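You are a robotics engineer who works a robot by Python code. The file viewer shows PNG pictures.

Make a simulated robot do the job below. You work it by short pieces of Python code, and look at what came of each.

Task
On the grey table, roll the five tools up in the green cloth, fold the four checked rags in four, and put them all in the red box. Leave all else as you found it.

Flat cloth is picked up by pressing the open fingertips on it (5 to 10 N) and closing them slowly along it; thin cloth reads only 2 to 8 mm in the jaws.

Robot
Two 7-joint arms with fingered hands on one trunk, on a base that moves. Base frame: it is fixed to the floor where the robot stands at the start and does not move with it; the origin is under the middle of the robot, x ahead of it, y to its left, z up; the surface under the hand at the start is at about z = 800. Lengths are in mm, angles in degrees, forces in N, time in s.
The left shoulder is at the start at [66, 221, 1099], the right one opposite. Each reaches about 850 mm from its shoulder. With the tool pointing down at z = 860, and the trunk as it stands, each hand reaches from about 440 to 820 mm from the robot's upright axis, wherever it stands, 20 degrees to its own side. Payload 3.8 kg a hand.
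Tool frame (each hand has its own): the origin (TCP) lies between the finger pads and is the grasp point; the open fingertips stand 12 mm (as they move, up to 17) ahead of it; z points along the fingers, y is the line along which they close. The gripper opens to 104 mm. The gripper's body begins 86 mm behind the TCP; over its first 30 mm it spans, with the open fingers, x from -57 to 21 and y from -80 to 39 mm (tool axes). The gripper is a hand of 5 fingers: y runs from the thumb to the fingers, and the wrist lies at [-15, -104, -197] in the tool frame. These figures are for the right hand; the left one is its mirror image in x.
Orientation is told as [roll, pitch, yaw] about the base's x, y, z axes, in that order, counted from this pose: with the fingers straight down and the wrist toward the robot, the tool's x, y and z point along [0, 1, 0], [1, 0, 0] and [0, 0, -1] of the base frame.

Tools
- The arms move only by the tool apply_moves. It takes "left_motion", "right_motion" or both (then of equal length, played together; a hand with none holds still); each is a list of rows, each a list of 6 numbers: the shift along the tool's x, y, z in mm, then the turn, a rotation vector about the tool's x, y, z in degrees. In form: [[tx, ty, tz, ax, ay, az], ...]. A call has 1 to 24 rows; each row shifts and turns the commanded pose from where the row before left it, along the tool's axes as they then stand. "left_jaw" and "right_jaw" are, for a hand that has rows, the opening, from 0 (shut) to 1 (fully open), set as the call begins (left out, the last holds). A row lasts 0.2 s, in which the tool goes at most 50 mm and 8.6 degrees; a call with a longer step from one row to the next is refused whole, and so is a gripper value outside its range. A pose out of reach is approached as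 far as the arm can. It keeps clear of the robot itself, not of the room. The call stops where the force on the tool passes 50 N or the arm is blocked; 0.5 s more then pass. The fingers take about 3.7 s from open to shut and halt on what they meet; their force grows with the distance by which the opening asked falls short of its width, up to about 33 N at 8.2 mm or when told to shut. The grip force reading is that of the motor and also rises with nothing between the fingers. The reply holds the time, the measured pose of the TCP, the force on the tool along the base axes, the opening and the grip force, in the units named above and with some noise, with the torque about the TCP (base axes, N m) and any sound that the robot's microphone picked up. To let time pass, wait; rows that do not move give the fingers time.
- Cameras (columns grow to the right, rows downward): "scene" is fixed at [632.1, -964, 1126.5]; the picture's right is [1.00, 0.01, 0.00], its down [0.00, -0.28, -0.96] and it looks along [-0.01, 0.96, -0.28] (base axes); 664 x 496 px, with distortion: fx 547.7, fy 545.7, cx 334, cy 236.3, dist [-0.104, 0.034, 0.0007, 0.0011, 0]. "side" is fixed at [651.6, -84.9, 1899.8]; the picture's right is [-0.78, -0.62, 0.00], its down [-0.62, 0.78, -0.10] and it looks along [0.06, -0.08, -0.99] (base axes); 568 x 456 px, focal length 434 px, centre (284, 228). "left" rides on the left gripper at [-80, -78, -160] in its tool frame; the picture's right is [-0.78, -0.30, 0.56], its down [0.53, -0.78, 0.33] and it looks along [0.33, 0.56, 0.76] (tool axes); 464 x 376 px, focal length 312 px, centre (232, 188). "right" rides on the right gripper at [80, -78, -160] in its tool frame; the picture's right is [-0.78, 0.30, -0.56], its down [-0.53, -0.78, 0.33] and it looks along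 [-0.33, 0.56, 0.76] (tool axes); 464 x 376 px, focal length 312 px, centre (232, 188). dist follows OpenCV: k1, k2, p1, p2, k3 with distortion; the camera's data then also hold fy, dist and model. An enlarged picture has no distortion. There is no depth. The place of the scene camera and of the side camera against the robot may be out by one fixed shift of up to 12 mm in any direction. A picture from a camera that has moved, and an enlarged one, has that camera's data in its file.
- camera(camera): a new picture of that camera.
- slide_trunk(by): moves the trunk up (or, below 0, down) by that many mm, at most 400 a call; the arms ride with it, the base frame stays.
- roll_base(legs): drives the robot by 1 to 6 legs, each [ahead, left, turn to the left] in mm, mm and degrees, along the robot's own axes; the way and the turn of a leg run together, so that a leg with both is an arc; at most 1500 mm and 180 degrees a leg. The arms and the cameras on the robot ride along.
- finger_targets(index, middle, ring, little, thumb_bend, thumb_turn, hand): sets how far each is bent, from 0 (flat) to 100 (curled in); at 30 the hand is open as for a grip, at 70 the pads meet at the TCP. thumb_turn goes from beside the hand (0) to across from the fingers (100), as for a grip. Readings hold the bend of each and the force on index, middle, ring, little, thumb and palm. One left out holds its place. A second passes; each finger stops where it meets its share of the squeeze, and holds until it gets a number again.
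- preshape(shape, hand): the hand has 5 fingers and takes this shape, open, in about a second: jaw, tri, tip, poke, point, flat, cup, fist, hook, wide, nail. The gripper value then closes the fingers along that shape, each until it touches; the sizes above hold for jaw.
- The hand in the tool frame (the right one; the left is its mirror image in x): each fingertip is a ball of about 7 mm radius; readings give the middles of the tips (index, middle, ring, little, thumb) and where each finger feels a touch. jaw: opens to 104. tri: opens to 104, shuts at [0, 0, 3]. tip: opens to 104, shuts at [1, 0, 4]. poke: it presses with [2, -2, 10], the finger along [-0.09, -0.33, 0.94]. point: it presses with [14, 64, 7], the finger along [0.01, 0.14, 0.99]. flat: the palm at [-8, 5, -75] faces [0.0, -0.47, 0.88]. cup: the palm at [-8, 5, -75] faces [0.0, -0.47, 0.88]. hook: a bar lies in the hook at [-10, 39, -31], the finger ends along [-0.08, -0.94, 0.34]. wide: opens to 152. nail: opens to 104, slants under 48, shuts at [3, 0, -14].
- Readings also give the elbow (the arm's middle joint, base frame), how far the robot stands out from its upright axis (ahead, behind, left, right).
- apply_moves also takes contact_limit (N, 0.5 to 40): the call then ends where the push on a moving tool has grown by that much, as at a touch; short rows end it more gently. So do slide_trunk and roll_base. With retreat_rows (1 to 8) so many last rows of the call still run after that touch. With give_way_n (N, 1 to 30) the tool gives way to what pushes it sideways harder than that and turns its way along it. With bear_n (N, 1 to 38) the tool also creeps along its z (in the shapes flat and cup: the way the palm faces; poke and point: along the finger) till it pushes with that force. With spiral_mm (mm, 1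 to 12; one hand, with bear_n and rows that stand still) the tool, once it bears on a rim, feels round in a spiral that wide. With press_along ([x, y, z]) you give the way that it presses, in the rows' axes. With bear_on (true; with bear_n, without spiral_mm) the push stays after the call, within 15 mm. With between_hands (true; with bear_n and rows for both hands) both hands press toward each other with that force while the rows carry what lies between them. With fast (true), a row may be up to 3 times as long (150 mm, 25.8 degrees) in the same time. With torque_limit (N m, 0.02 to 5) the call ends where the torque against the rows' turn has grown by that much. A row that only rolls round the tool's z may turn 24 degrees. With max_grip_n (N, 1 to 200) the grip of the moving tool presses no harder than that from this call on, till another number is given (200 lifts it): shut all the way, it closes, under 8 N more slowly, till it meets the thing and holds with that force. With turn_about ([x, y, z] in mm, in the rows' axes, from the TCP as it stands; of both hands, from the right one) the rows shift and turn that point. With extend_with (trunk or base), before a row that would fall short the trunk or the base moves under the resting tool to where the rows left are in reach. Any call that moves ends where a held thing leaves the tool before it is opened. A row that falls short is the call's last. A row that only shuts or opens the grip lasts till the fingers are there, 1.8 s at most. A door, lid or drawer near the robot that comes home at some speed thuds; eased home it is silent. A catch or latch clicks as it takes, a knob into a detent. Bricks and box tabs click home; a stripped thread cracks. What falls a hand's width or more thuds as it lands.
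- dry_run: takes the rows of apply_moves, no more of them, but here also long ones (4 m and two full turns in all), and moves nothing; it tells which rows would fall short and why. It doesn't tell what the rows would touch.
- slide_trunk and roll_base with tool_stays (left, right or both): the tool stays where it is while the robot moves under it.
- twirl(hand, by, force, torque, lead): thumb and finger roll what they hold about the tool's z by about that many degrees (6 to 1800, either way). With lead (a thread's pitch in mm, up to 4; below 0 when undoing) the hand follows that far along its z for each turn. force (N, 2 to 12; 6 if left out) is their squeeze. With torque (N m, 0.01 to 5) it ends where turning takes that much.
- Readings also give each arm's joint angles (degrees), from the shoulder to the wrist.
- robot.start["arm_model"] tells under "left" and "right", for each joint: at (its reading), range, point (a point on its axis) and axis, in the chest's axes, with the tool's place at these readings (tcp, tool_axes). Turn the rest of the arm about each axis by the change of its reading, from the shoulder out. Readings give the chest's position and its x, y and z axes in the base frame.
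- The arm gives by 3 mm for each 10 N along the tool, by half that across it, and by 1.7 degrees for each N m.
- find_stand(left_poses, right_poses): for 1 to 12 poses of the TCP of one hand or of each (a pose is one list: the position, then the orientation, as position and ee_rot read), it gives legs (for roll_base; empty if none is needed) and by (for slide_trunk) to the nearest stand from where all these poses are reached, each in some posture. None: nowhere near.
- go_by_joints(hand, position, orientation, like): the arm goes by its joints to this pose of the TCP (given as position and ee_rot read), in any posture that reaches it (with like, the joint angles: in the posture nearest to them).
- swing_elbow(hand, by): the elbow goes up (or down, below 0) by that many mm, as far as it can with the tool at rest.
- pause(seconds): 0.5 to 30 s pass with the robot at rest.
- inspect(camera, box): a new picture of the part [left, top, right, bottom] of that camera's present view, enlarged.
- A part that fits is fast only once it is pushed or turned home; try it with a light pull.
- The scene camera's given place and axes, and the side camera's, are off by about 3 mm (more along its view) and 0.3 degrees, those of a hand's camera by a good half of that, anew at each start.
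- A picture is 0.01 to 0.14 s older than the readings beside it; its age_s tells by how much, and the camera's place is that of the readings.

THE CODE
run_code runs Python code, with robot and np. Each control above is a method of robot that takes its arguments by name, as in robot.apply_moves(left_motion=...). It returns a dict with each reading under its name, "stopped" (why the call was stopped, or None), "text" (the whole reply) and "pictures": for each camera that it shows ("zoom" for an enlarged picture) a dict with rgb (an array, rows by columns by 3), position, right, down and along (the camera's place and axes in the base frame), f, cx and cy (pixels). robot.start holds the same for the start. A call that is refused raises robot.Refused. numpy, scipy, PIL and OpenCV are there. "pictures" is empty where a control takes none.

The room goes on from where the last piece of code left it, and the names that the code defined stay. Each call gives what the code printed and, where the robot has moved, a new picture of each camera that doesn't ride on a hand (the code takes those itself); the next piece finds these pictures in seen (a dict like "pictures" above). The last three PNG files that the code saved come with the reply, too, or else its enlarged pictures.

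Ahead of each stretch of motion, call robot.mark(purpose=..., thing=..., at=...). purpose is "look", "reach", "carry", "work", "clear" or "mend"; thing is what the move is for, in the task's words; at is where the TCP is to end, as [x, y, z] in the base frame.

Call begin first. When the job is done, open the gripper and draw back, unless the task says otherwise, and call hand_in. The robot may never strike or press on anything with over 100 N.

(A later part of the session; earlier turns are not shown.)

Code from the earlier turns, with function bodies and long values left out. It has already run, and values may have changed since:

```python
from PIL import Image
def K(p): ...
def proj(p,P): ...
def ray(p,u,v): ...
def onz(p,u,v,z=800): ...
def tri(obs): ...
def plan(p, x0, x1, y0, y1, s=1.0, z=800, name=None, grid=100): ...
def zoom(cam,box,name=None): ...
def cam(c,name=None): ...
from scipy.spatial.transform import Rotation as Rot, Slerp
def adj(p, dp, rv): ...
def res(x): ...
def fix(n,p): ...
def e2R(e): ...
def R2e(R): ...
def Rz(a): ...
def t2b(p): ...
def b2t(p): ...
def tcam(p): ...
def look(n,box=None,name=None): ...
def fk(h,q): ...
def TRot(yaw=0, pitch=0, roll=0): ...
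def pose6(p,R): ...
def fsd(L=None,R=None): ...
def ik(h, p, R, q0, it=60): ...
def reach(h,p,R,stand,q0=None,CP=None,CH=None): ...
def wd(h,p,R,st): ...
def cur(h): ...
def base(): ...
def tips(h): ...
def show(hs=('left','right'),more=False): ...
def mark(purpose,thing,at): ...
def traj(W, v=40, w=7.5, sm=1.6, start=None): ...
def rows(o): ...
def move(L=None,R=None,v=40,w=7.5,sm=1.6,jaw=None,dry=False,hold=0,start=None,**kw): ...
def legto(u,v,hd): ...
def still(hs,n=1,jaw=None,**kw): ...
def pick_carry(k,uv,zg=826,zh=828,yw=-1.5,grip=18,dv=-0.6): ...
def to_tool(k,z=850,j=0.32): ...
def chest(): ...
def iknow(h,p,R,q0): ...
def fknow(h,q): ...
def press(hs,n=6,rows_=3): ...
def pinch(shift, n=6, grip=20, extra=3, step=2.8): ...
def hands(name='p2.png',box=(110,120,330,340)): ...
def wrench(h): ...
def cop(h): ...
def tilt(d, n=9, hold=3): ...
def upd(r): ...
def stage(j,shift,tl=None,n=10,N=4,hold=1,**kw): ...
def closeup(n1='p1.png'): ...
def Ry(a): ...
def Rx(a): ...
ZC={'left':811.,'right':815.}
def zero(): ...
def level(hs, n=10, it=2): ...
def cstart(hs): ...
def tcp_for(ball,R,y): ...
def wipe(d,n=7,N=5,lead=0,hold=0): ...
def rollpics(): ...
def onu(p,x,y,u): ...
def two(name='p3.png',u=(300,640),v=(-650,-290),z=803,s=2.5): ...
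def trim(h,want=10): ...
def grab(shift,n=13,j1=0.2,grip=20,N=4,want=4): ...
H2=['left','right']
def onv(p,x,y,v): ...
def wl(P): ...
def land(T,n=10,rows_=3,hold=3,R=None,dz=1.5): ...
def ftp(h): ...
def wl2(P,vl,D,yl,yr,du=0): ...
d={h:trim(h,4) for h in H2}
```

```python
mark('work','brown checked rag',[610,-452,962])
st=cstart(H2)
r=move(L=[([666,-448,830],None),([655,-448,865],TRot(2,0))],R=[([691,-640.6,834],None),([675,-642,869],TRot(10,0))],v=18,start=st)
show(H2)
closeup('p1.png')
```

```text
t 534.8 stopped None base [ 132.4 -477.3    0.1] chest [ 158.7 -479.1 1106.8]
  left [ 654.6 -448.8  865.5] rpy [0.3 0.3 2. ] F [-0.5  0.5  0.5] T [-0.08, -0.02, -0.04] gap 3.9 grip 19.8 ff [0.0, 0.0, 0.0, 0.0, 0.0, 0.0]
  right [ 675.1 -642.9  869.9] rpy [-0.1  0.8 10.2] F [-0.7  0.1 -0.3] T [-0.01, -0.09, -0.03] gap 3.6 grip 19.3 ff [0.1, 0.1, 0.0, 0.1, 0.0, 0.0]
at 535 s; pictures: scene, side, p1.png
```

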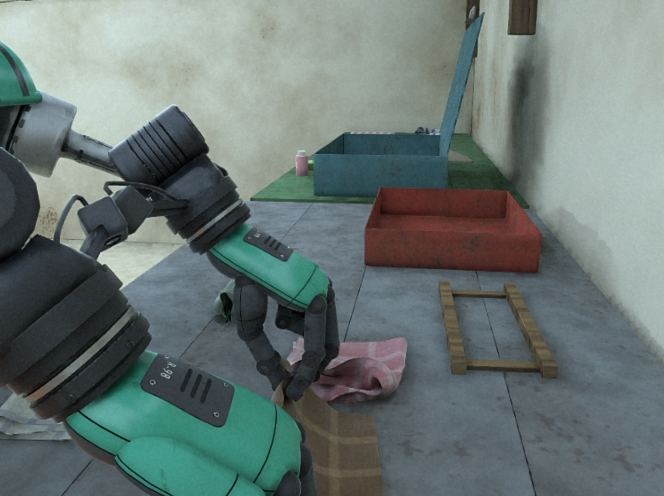

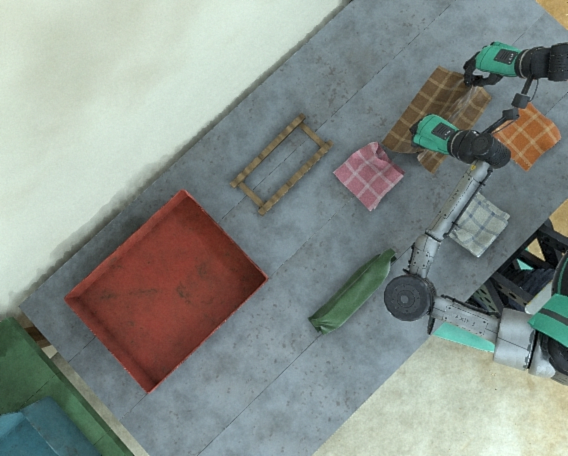

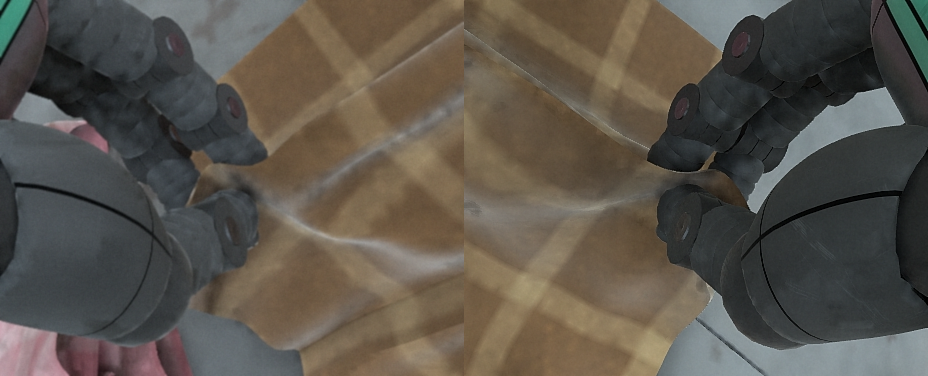

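```python
r=move(L=[([632,-452,915],TRot(-2,0)),([612,-456,962],TRot(-5,0))],R=[([641,-648,919],TRot(7,0)),([612,-653,966],TRot(5,0))],v=24,hold=2)
show(H2)
Lp=look('left',name='p1.png');Rp=look('right')
Image.fromarray(np.hstack([Lp['rgb'],Rp['rgb']])).save('p1.png')
look('scene',[130,250,460,496],'p2.png');look('side',[360,10,520,170],'p3.png')
```

```text
t 536.9 stopped None base [ 132.4 -477.3    0.1] chest [ 158.7 -479.  1106.8]
  left [ 612.8 -455.5  961.6] rpy [ 0.2  0.  -5.2] F [-0.2  0.5  0.2] T [-0.09, -0.0, -0.04] gap 3.9 grip 20.2 ff [0.0, 0.0, 0.1, 0.0, 0.1, 0.1]
  right [ 610.9 -652.7  966.4] rpy [-0.1 -0.3  5. ] F [-0.8  0.2 -0.4] T [0.01, -0.12, -0.02] gap 2.6 grip 19.4 ff [0.1, 0.0, 0.0, 0.1, 0.0, 0.0]
at 538 s; pictures: scene, side, p1.png, p2.png, p3.png
```

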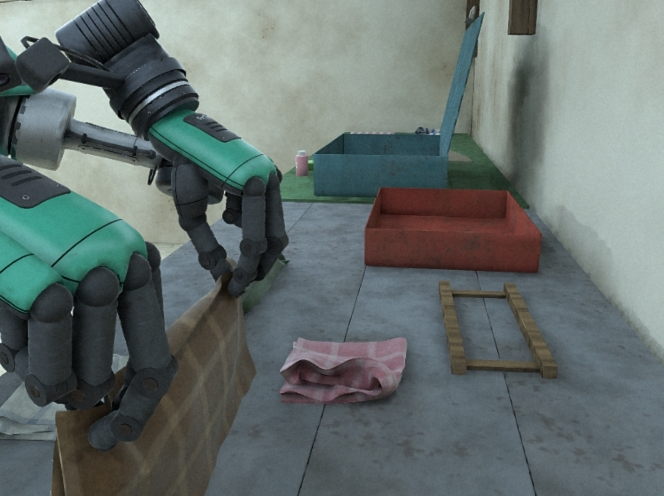

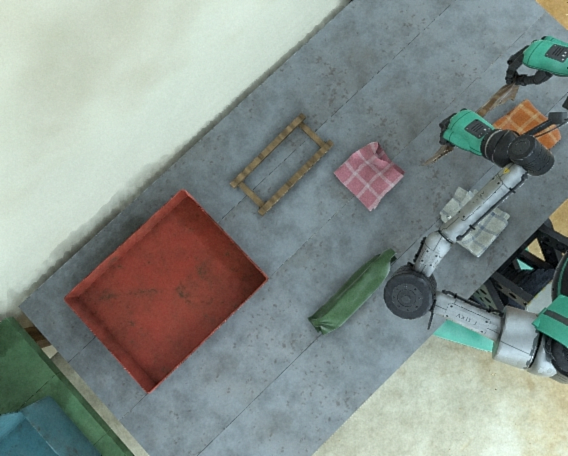

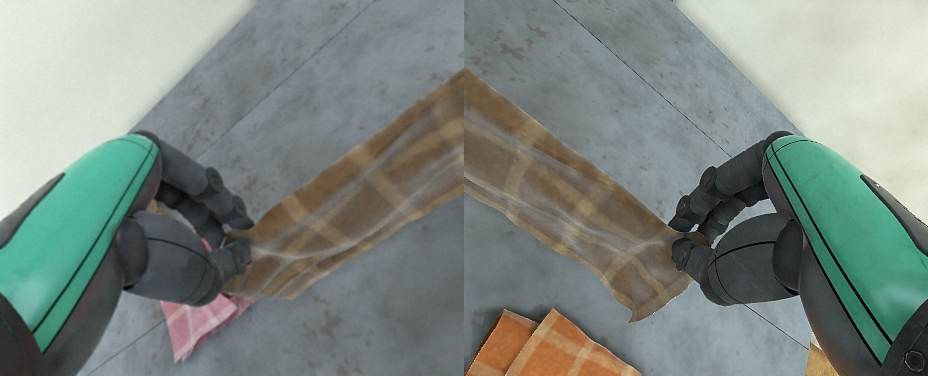

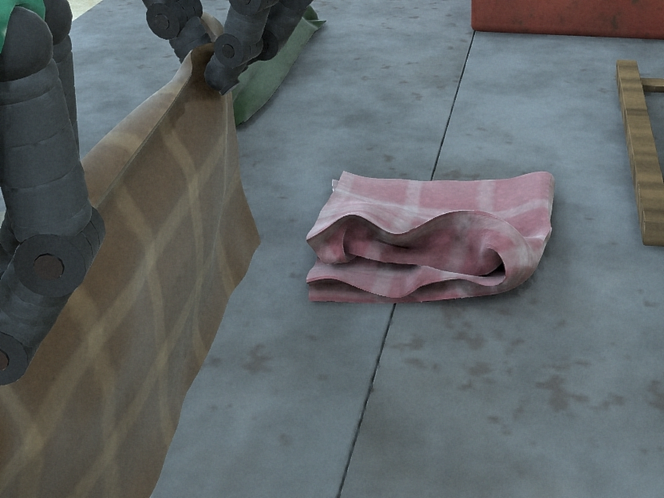

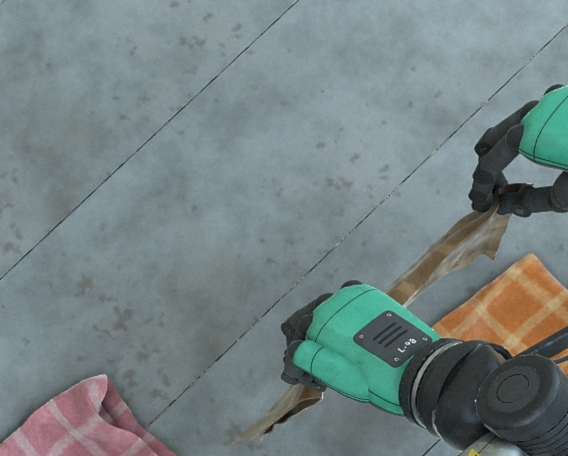

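```python
Lw,Rw=wl2([(624,934,-3),(728,848,-13),(772,820,-16)],-458,197,-5,5)
t=move(L=Lw,R=Rw,v=28,dry=True)
print(wd.__doc__ if hasattr(wd,'__doc__') else '')
```

```text
10 rows: ['every row is in reach']
None
at 538 s; pictures: scene, side
```

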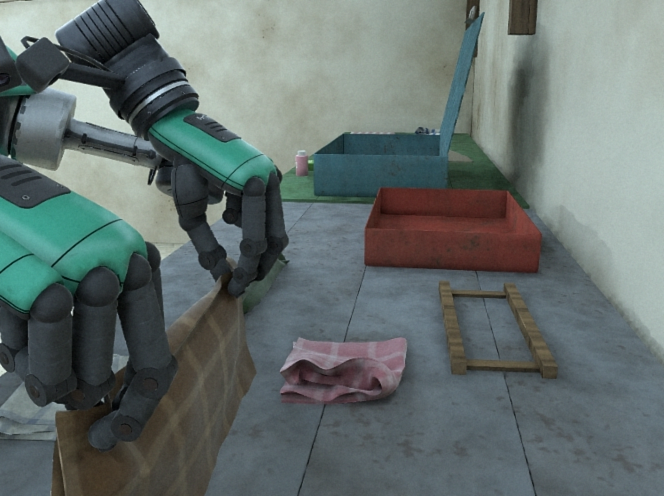

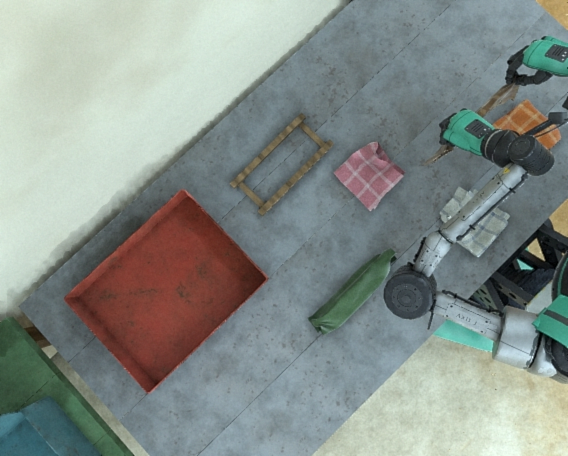

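```python
mark('work','brown checked rag',[772,-458,820])
r=move(L=Lw,R=Rw,v=24,hold=1)
show(H2)
Lp,Rp=two('p1.png',u=(560,840),v=(-740,-370))
look('scene',[130,300,460,496],'p2.png');look('side',[360,10,520,170],'p3.png')
```

```text
t 540.9 stopped None base [ 132.3 -477.3    0.1] chest [ 158.4 -479.  1107.2]
  left [ 771.2 -458.5  820. ] rpy [-1.7 16.1 -5.4] F [-0.2  0.4  0.3] T [-0.09, -0.0, -0.01] gap 3.2 grip 20.0 ff [0.0, 0.0, 0.0, 0.0, 0.0, 0.1]
  right [ 771.4 -655.2  823. ] rpy [ 1.5 16.2  5. ] F [-1.   0.2 -0.7] T [0.0, -0.17, -0.02] gap 2.6 grip 19.8 ff [0.0, 0.1, 0.1, 0.0, 0.1, 0.0]
at 541 s; pictures: scene, side, p1.png, p2.png, p3.png
```

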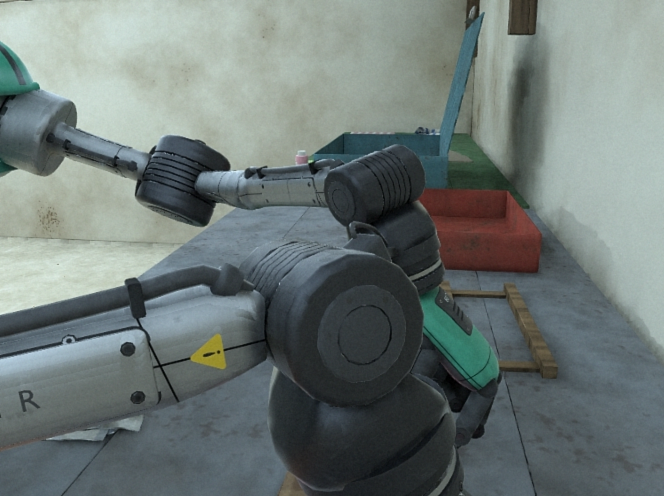

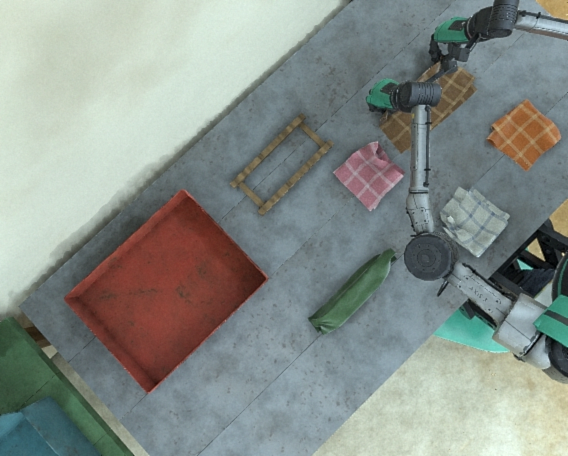

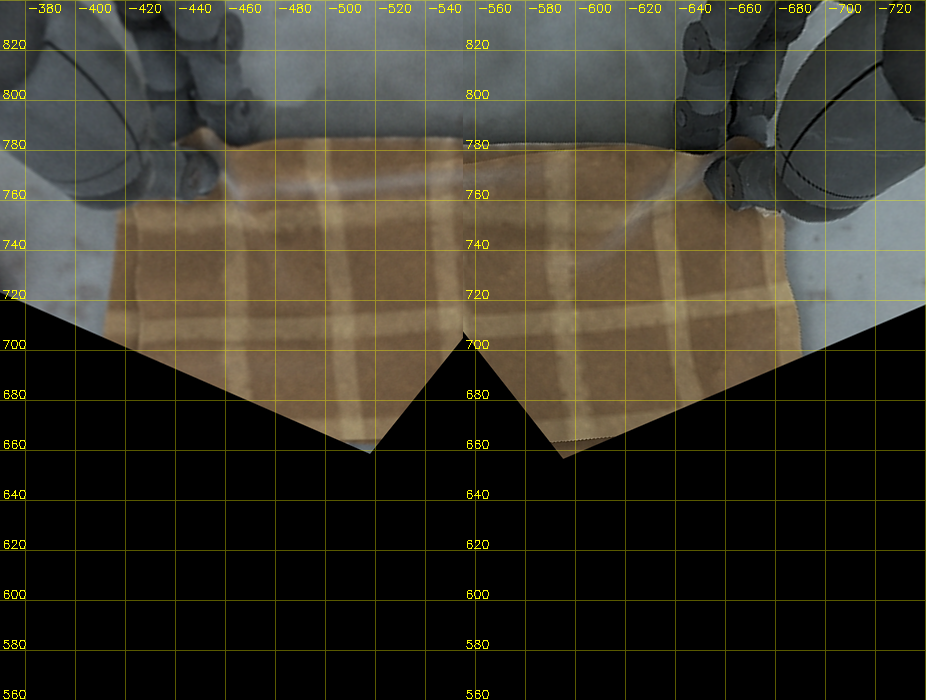

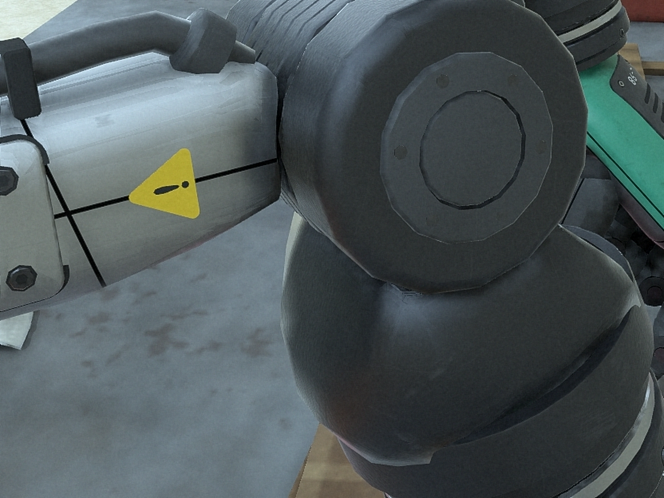

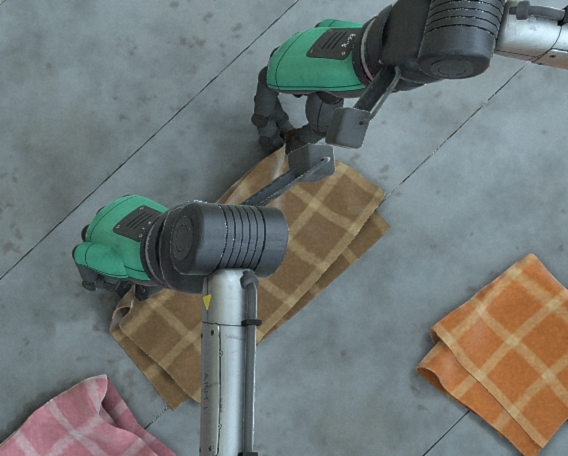

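```python
S=look('side',[330,10,520,220])
plan(S,580,840,-740,-220,2.0,z=804,name='p1.png',grid=20)
for h,p,R in [('left',[797,-458,828],Ry(14)@TRot(-5,0)),('right',[797,-655,832],Ry(14)@TRot(5,0))]: print(wd(h,p,R,base()))
print(ZC)
```

```text
577.530100572653
548.672853116703
{'left': 811.0, 'right': 815.0}
at 541 s; pictures: p1.png
```

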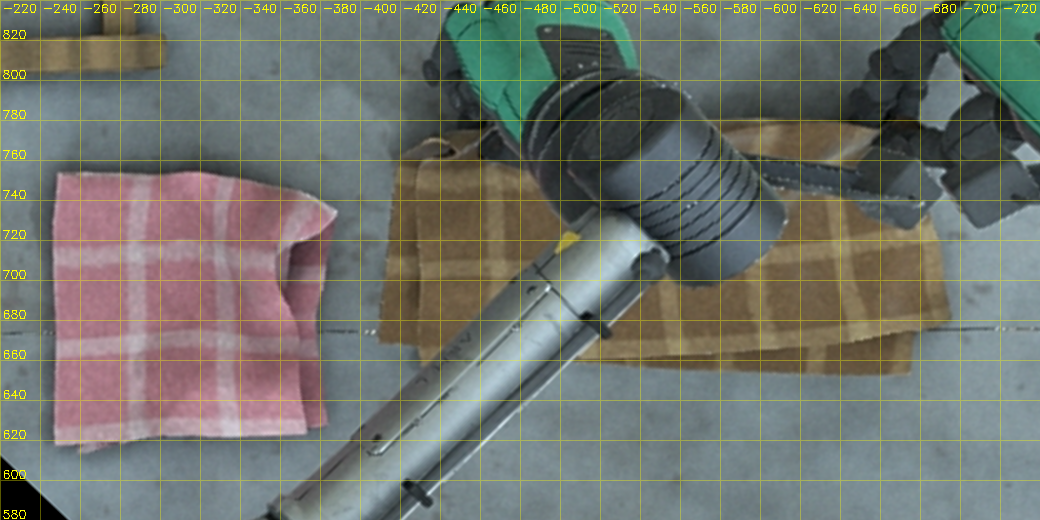

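```python
mark('clear','brown checked rag',[797,-655,842])
r=move(L=[([773,-458,823],None)],R=[([773,-655,827],None)],v=2,jaw=0.27,hold=1)
r=move(L=[([786,-458,827],None),([796,-456,840],Ry(13)@TRot(-5,0))],R=[([786,-655,831],None),([796,-655,844],Ry(13)@TRot(5,0))],v=12)
show(H2)
Lp,Rp=two('p1.png',u=(620,840),v=(-740,-370))
Lw=[([785,-440,875],Ry(8)@TRot(-4,0)),([750,-350,890],TRot(-3,0)),([738,-316,872],TRot(-3,0))]
Rw=[([785,-645,880],Ry(8)@TRot(20,0)),([742,-590,890],TRot(62,0)),([716,-548,868],TRot(90,0))]
t=move(L=Lw,R=Rw,dry=True)
```

```text
t 544.1 stopped None base [ 132.4 -477.3    0.1] chest [ 158.7 -479.2 1107.1]
  left [ 796.1 -456.4  840.5] rpy [-0.9 13.1 -4.8] F [-0.3  0.4  0.6] T [-0.06, 0.0, -0.01] gap 29.2 grip 0.0 ff [0.0, 0.0, 0.0, 0.1, 0.0, 0.0]
  right [ 796.3 -655.6  844. ] rpy [ 1.2 12.8  5.4] F [-1.   0.1 -0.4] T [-0.01, -0.14, -0.03] gap 29.0 grip 0.0 ff [0.0, 0.0, 0.0, 0.0, 0.1, 0.1]
13 rows: ['every row is in reach']
at 544 s; pictures: scene, side, p1.png
```

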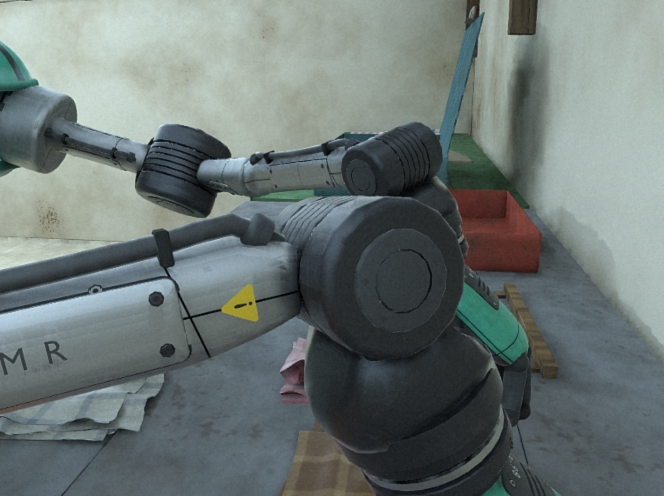

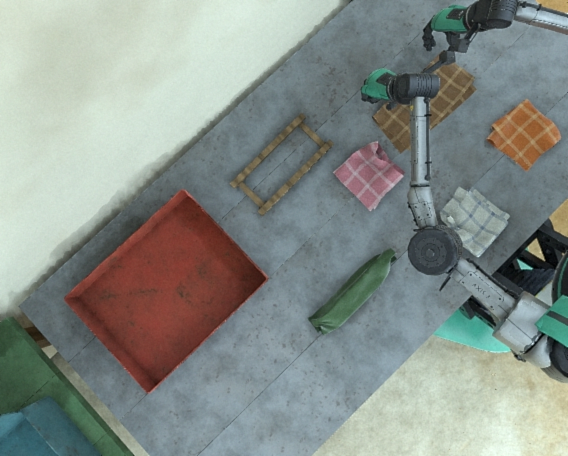

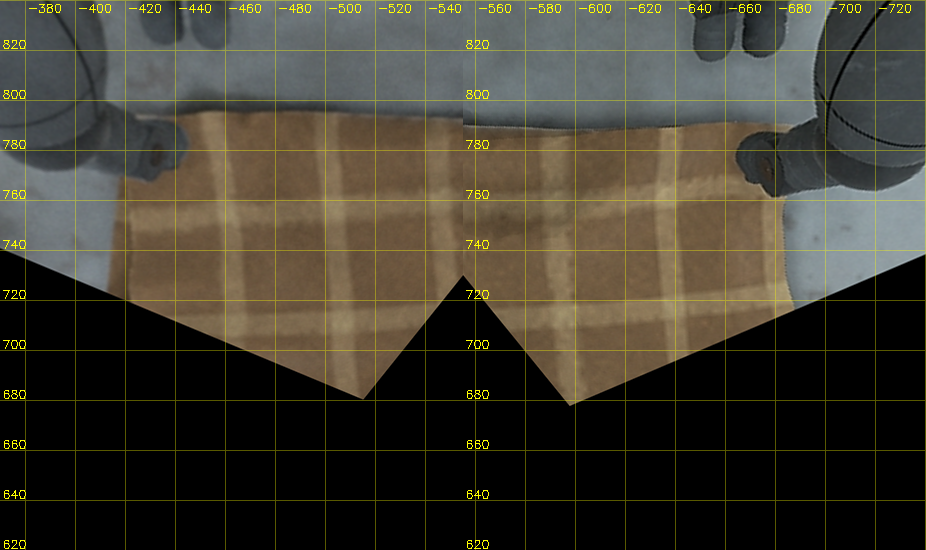

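```python
mark('reach','brown checked rag',[722,-551,862])
Lw=[([785,-440,872],Ry(8)@TRot(-4,0)),([752,-355,888],TRot(-3,0)),([740,-317,872],TRot(-3,0))]
Rw=[([785,-645,876],Ry(8)@TRot(20,0)),([745,-590,884],TRot(62,0)),([722,-551,862],TRot(90,0))]
r=move(L=Lw,R=Rw,jaw={'left':0.46,'right':0.40},hold=1)
show(H2,True)
Rp=look('right'); Lp=look('left')
plan(Rp,620,830,-720,-390,2.5,z=805,name='p1.png',grid=20)
plan(Lp,600,800,-410,-220,3,z=806,name='p2.png',grid=20)
S=look('side',[330,10,520,220])
plan(S,580,840,-740,-220,2.0,z=804,name='p3.png',grid=20)
```

```text
t 547.1 stopped None base [ 132.4 -477.3    0.1] chest [ 158.5 -479.  1107.1]
  left [ 739.9 -316.3  871.5] rpy [-0.1 -0.1 -3. ] F [-0.4  0.4  0.7] T [-0.04, 0.0, -0.01] gap 47.7 grip 0.0 ff [0.0, 0.0, 0.0, 0.0, 0.1, 0.1]
    tips [[-9.7, 31.9, 3.9], [9.2, 30.0, 3.2], [24.5, -6.6, -55.9], [37.4, -8.1, -62.4], [0.1, -32.0, 2.9]] q [70.5, 43.6, -56.4, 101.0, 44.1, -77.8, 44.9] elbow [402.7 -74.3 996.9]
  right [ 721.3 -550.4  862.3] rpy [ 0.2  0.1 89.9] F [-0.7  0.4 -0.6] T [-0.03, -0.06, -0.04] gap 40.6 grip 0.0 ff [0.0, 0.0, 0.0, 0.0, 0.0, 0.0]
    tips [[8.1, 27.0, 4.2], [-9.6, 29.1, 4.6], [-25.2, -6.8, -55.5], [-36.0, -8.3, -62.3], [-0.1, -28.4, 2.5]] q [81.6, 29.1, -63.7, 69.9, 98.3, -77.3, -55.9] elbow [ 453.5 -818.9 1021. ]
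at 547 s; pictures: scene, side, p1.png, p2.png, p3.png
```

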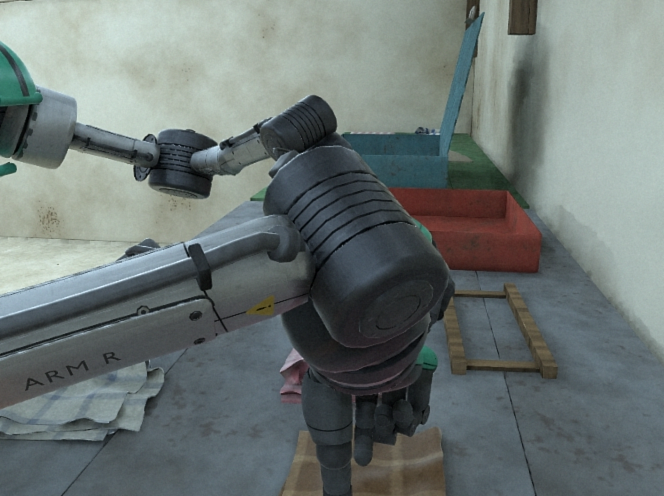

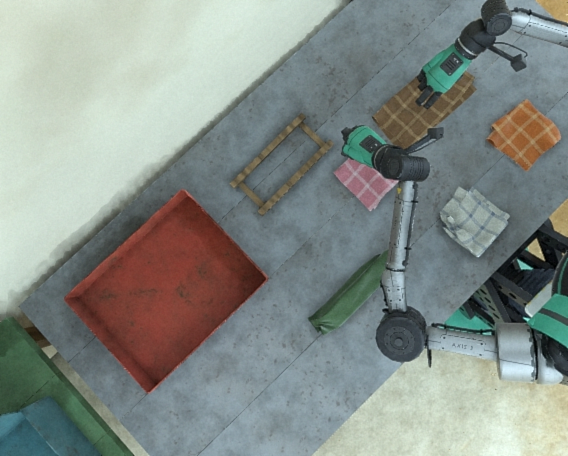

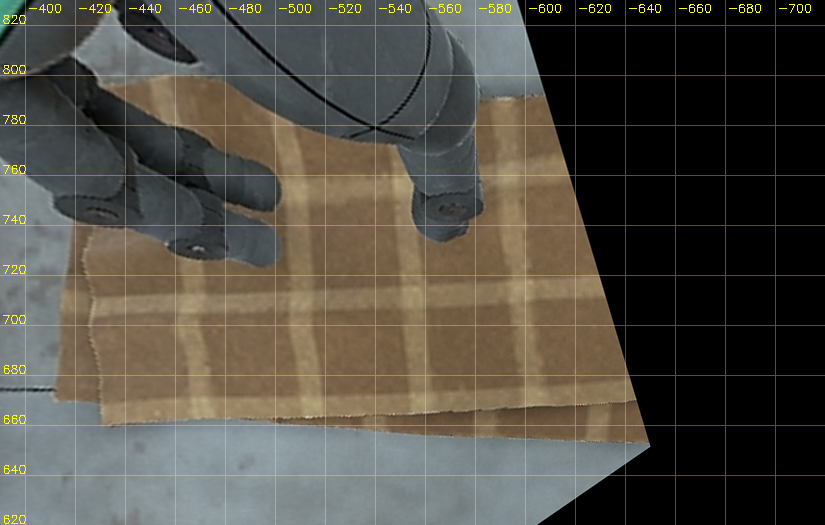

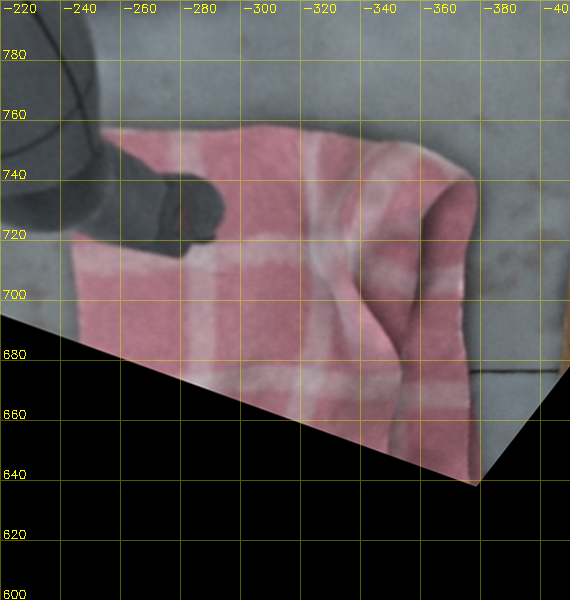

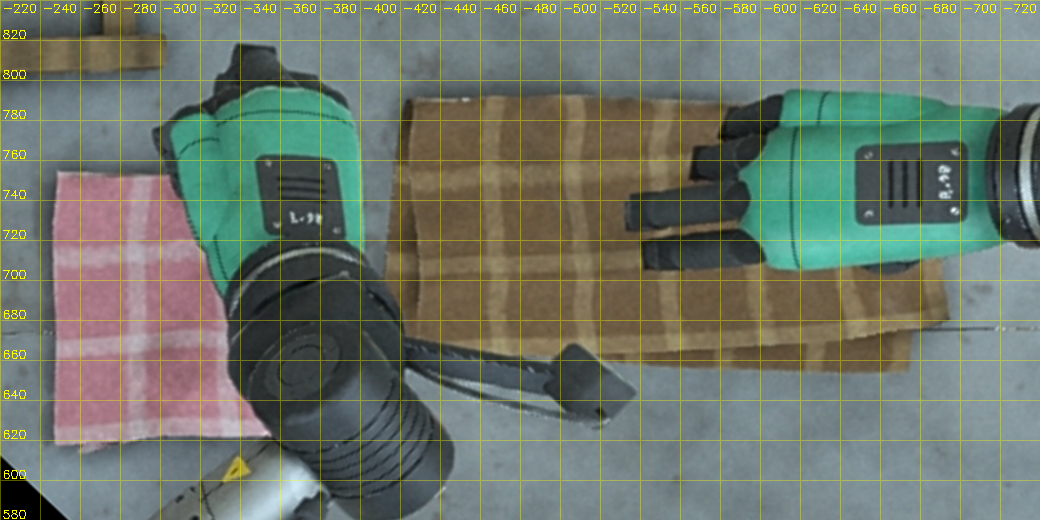

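```python
def land2(T,n=8,rows_=3,hold=3,R=None,z=None,jaw=None):
    a={}
    for h,p in T.items():
        p0,R0=cur(h); d=np.array([p[0],p[1],z[h]])-p0
        rv=np.degrees(Rot.from_matrix(R0.T@R[h]).as_rotvec()) if (R and h in R) else np.zeros(3)
        # exact rows along a straight line with the turn spread over them
        P=[(p0+d*k/rows_, R0@Rot.from_rotvec(np.radians(rv)*k/rows_).as_matrix()) for k in range(rows_+1)]
        a[h+'_motion']=rows(P)+[[0]*6]*hold
        if jaw and h in jaw: a[h+'_jaw']=float(jaw[h])
    r=upd(robot.apply_moves(**a,bear_n=n))
    if r['stopped']: print('STOPPED:',r['stopped'])
    show(list(T))
    for h in T: print(h,cop(h),tips(h)[[0,1,4]].round(1).tolist())
```

```text
at 547 s; pictures: none, as the robot has not moved
```

```python
zero()
mark('reach','brown checked rag',[726,-553,816])
land2({'left':[751,-314],'right':[726,-553]},n=8,rows_=4,hold=4,R={'left':TRot(-3,-5),'right':TRot(90,0)},z={'left':814,'right':818},jaw={'left':0.32})
closeup('p1.png')
d={h:trim(h,4) for h in H2}
```

```text
t 549.2 stopped None base [ 132.4 -477.3    0.1] chest [ 156.1 -478.9 1107.1]
  left [ 749.4 -314.4  811.6] rpy [-0.3  4.3 -3.1] F [-3.7  1.4 10.5] T [-0.12, -0.16, -0.03] gap 31.5 grip 0.0 ff [6.5, 3.3, 0.0, 0.1, 0.0, 0.1]
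  right [ 726.  -552.1  816.1] rpy [-0.5 -0.4 90.1] F [ 0.7 -0.5  8.5] T [0.16, -0.07, -0.12] gap 39.3 grip 0.0 ff [0.1, 0.0, 0.0, 0.0, 0.0, 0.0]
left (np.float64(9.8), array([-7., 17.])) [[769.8, -323.9, 805.7], [771.2, -307.3, 805.6], [723.8, -313.3, 810.2]]
right (np.float64(9.1), array([-1., 21.])) [[716.9, -524.3, 812.3], [733.8, -523.7, 812.2], [726.1, -580.3, 812.5]]
  press left 9.8 [-7. 17.] z 811.6 ff [6.5, 3.3, 0.0, 0.1, 0.0, 0.1] trim 0.22
  press right 9.1 [-1. 21.] z 816.1 ff [0.1, 0.0, 0.0, 0.0, 0.0, 0.0] trim 0.26
at 549 s; pictures: scene, side, p1.png
```

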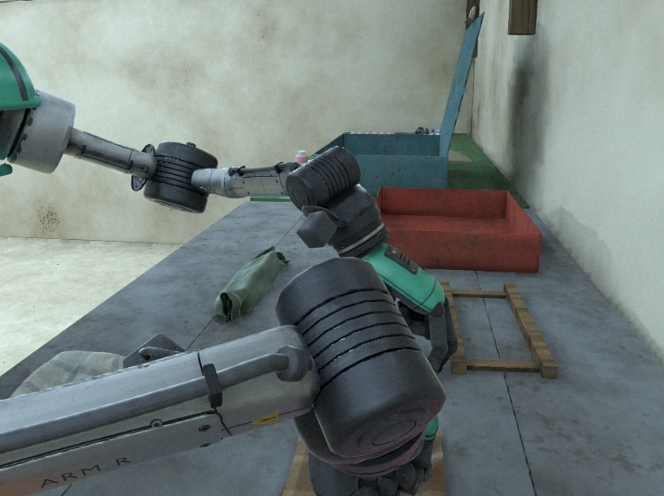

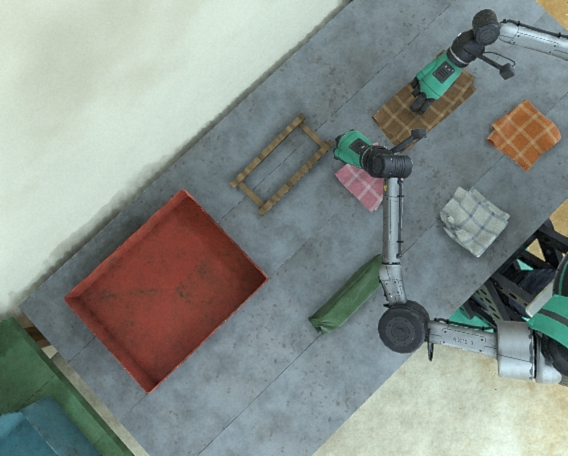

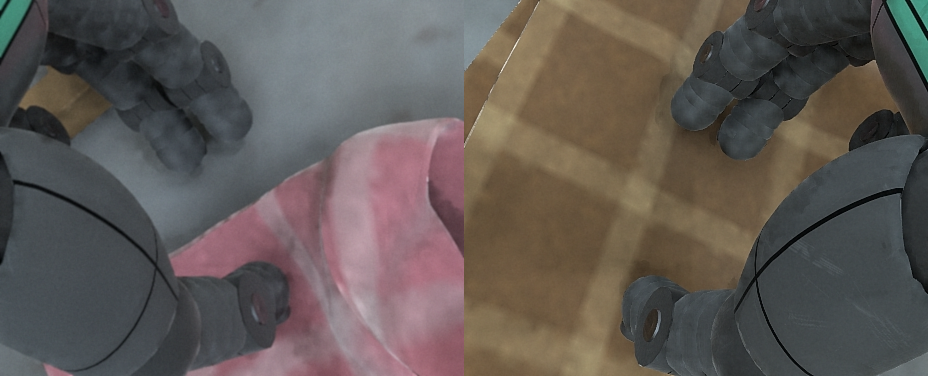

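```python
stage(0.2,{'left':[-9,0.5,0],'right':[0,-13,0]},{'left':1.6,'right':0.4},n=8,N=4,hold=1)
closeup('p1.png')
```

```text
t 550.9 stopped None base [ 132.3 -477.3    0.1] chest [ 156.8 -478.8 1107.3]
  left [ 741.8 -313.7  811.4] rpy [-0.1  3.2 -3.1] F [-0.9  0.5  9.8] T [-0.06, 0.01, -0.03] gap 22.2 grip 0.1 ff [3.3, 2.1, 0.1, 0.0, 0.1, 0.0]
  right [ 726.3 -565.2  814.6] rpy [-0.3 -0.6 90. ] F [0.2 0.7 5.7] T [0.14, -0.06, -0.09] gap 13.5 grip 3.0 ff [0.0, 0.0, 0.0, 0.0, 0.0, 0.1]
left (np.float64(9.1), array([-2., -1.])) [[-6.6, 20.7, 12.2], [13.2, 16.6, 12.1], None, None, None] [[-9.2, 19.3, 4.5], [8.3, 18.8, 4.0], [1.1, -24.6, 3.0]]
right (np.float64(6.3), array([-1., 27.])) None [[8.2, 11.0, 2.5], [-8.7, 9.7, 2.1], [0.8, -8.8, 0.8]]
at 551 s; pictures: scene, side, p1.png
```

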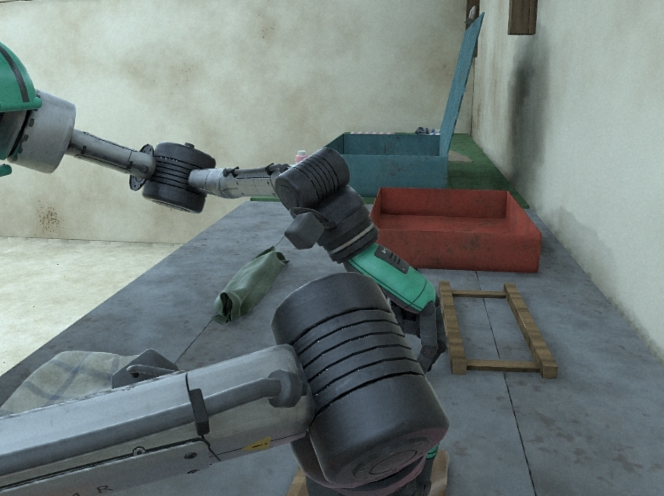

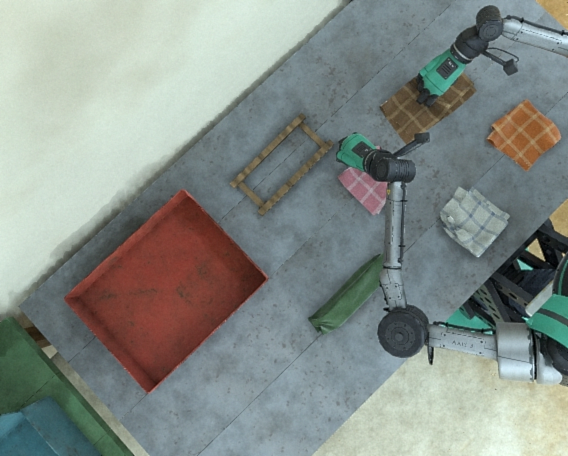

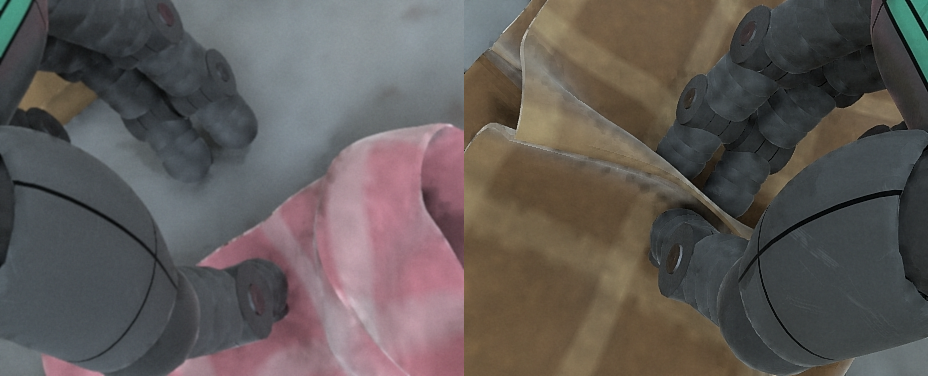

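```python
Lp=look('left'); plan(Lp,660,800,-390,-250,5,z=805,name='p2.png',grid=10)
print(tips('left')[[0,1,4]].round(1), tips('right')[[0,1,4]].round(1))
Rp=look('right'); Image.fromarray(np.hstack([Lp['rgb'],Rp['rgb']])).save('p3.png')
show(H2,True)
```

```text
[[ 760.3 -323.9  805.8]
 [ 760.8 -306.4  806.3]
 [ 717.2 -311.3  809.8]] [[ 718.2 -554.2  812.2]
 [ 735.  -555.5  812.6]
 [ 725.5 -574.   813.7]]
t 550.9 stopped None base [ 132.3 -477.3    0.1] chest [ 156.8 -478.8 1107.3]
  left [ 741.8 -313.7  811.4] rpy [-0.1  3.2 -3.1] F [-0.9  0.5  9.8] T [-0.06, 0.01, -0.03] gap 22.2 grip 0.1 ff [3.3, 2.1, 0.1, 0.0, 0.1, 0.0]
    tips [[-9.2, 19.3, 4.5], [8.3, 18.8, 4.0], [23.8, -6.6, -56.1], [36.0, -8.0, -61.9], [1.1, -24.6, 3.0]] q [66.2, 41.5, -58.0, 95.3, 42.4, -73.2, 43.3] elbow [398.8 -83.  977.1]
  right [ 726.3 -565.2  814.6] rpy [-0.3 -0.6 90. ] F [0.2 0.7 5.7] T [0.14, -0.06, -0.09] gap 13.5 grip 3.0 ff [0.0, 0.0, 0.0, 0.0, 0.0, 0.1]
    tips [[8.2, 11.0, 2.5], [-8.7, 9.7, 2.1], [-24.6, -7.1, -61.7], [-36.5, -6.8, -67.5], [0.8, -8.8, 0.8]] q [76.7, 28.7, -62.8, 65.9, 97.2, -74.8, -62.4] elbow [ 447.1 -817.6  999.9]
at 551 s; pictures: p2.png, p3.png
```

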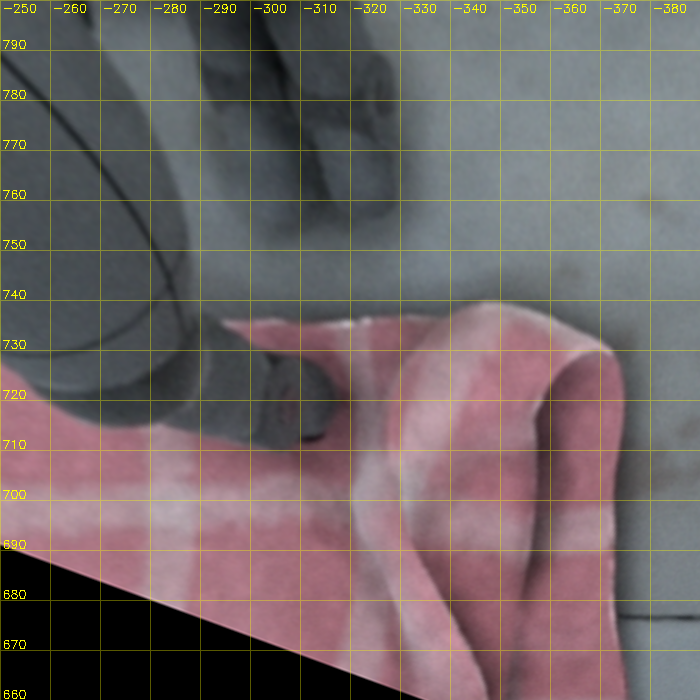

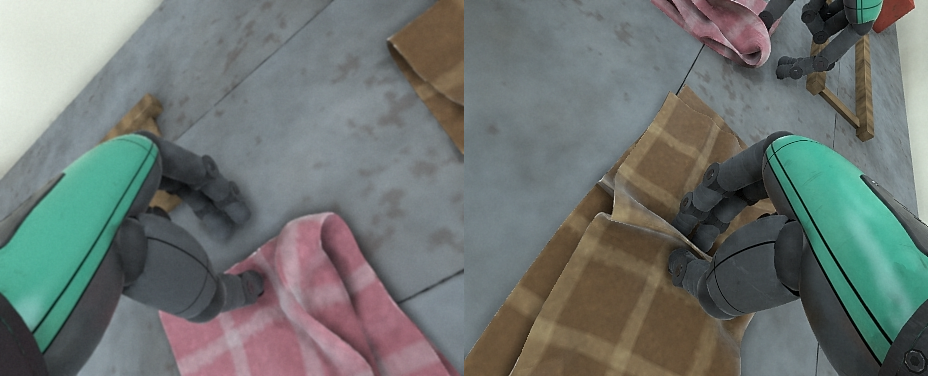

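```python
stage(0,{'left':[-2,0,0],'right':[0,-3,0]},n=6,N=2,hold=4,max_grip_n=20)
closeup('p1.png')
```

```text
t 552.9 stopped None base [ 132.4 -477.3    0.1] chest [ 156.9 -478.5 1107.2]
  left [ 739.3 -313.4  811.5] rpy [-0.1  3.5 -3.1] F [-1.4  0.8  6.7] T [-0.05, 0.11, -0.05] gap 0.0 grip 19.8 ff [0.0, 0.0, 0.0, 0.1, 0.0, 0.0]
  right [ 726.2 -567.3  815. ] rpy [-0.2 -0.6 90. ] F [-1.3  1.2  6.6] T [0.05, -0.05, -0.08] gap 6.9 grip 20.0 ff [0.0, 0.1, 0.0, 0.0, 0.1, 0.0]
left (np.float64(6.0), array([ -2., -18.])) None [[-4.2, 0.9, 2.9], [8.2, 0.0, 2.9], [1.1, -13.7, 3.0]]
right (np.float64(7.2), array([ 0., 11.])) None [[7.5, 8.1, 3.7], [-11.0, 6.7, 2.8], [-1.0, -8.0, 1.3]]
at 553 s; pictures: scene, side, p1.png
```

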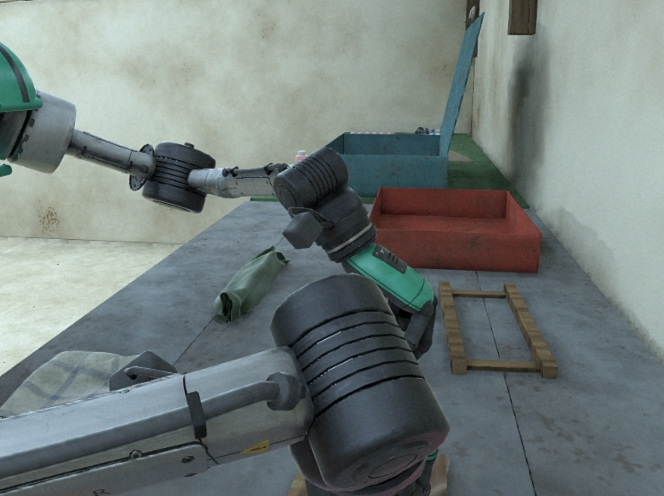

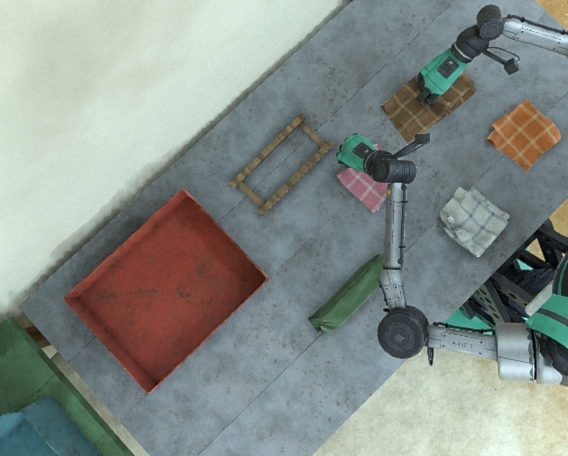

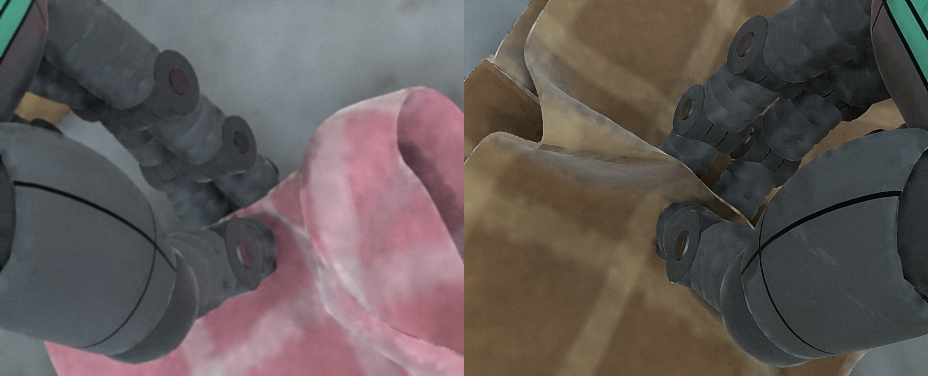

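```python
mark('work','brown checked rag',[700,-570,968])
st=cstart(H2)
r=move(L=[([738,-313.4,830],None),([728,-313,862],TRot(-3,-3))],R=[([726,-567,834],None),([725,-567,866],None)],v=16,start=st)
show(H2)
Lp=look('left');Rp=look('right');Image.fromarray(np.hstack([Lp['rgb'],Rp['rgb']])).save('p2.png')
closeup('p1.png')
```

```text
t 555.0 stopped None base [ 132.4 -477.3    0.1] chest [ 158.6 -478.8 1107. ]
  left [ 727.9 -313.4  862.8] rpy [ 0.1  3.  -3. ] F [-0.2  0.8  0.3] T [-0.12, -0.01, -0.04] gap 0.0 grip 19.3 ff [0.1, 0.1, 0.0, 0.0, 0.0, 0.1]
  right [ 725. -568.  867.] rpy [ 0.  -0.3 90.1] F [-0.6  0.3 -0.6] T [-0.02, -0.05, -0.05] gap 5.9 grip 20.6 ff [0.1, 0.0, 0.0, 0.0, 0.0, 0.1]
at 555 s; pictures: scene, side, p2.png, p1.png
```

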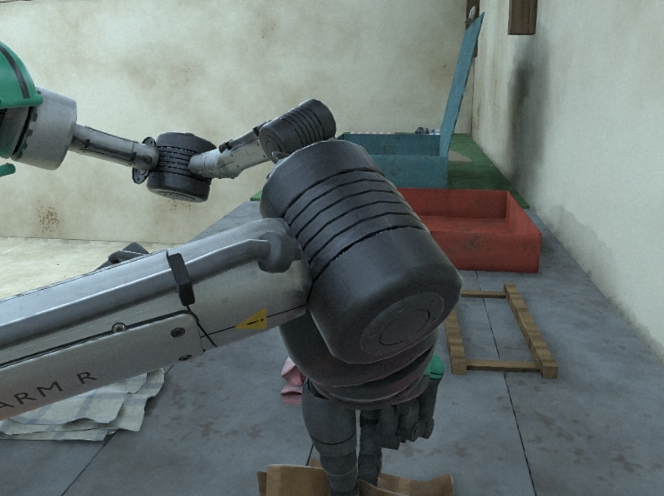

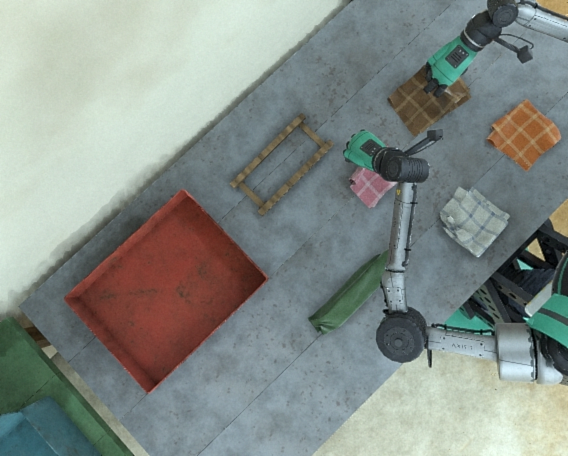

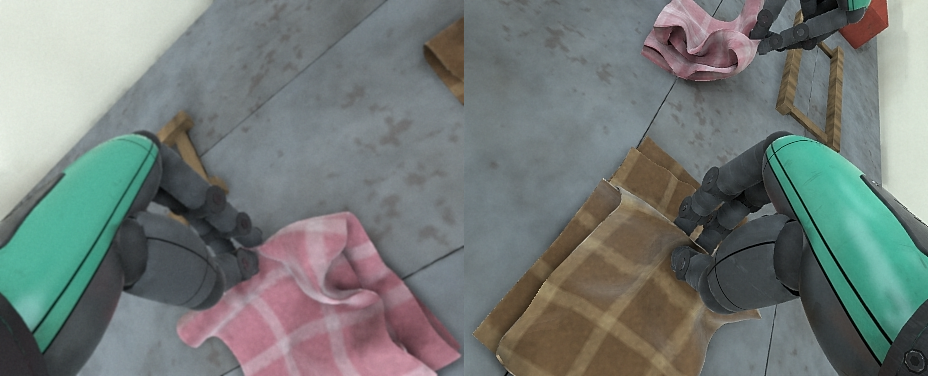

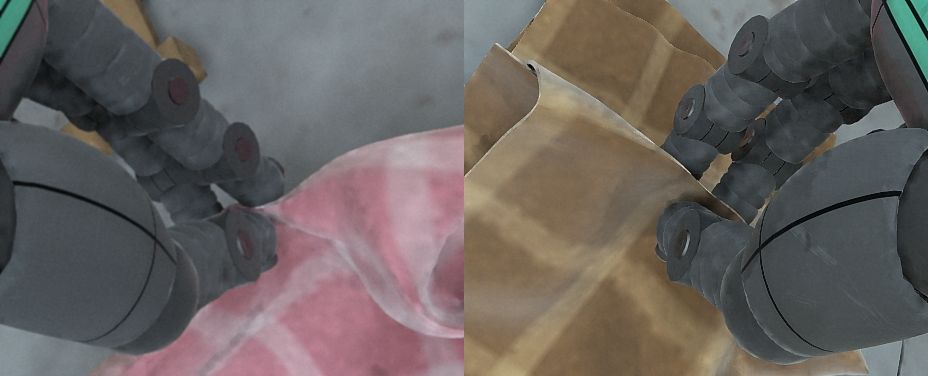

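```python
look('right',[150,0,330,110],'p1.png'); look('left',[150,180,464,376],'p2.png'); look('side',[330,20,490,220],'p3.png')
```

```text
at 555 s; pictures: p1.png, p2.png, p3.png
```

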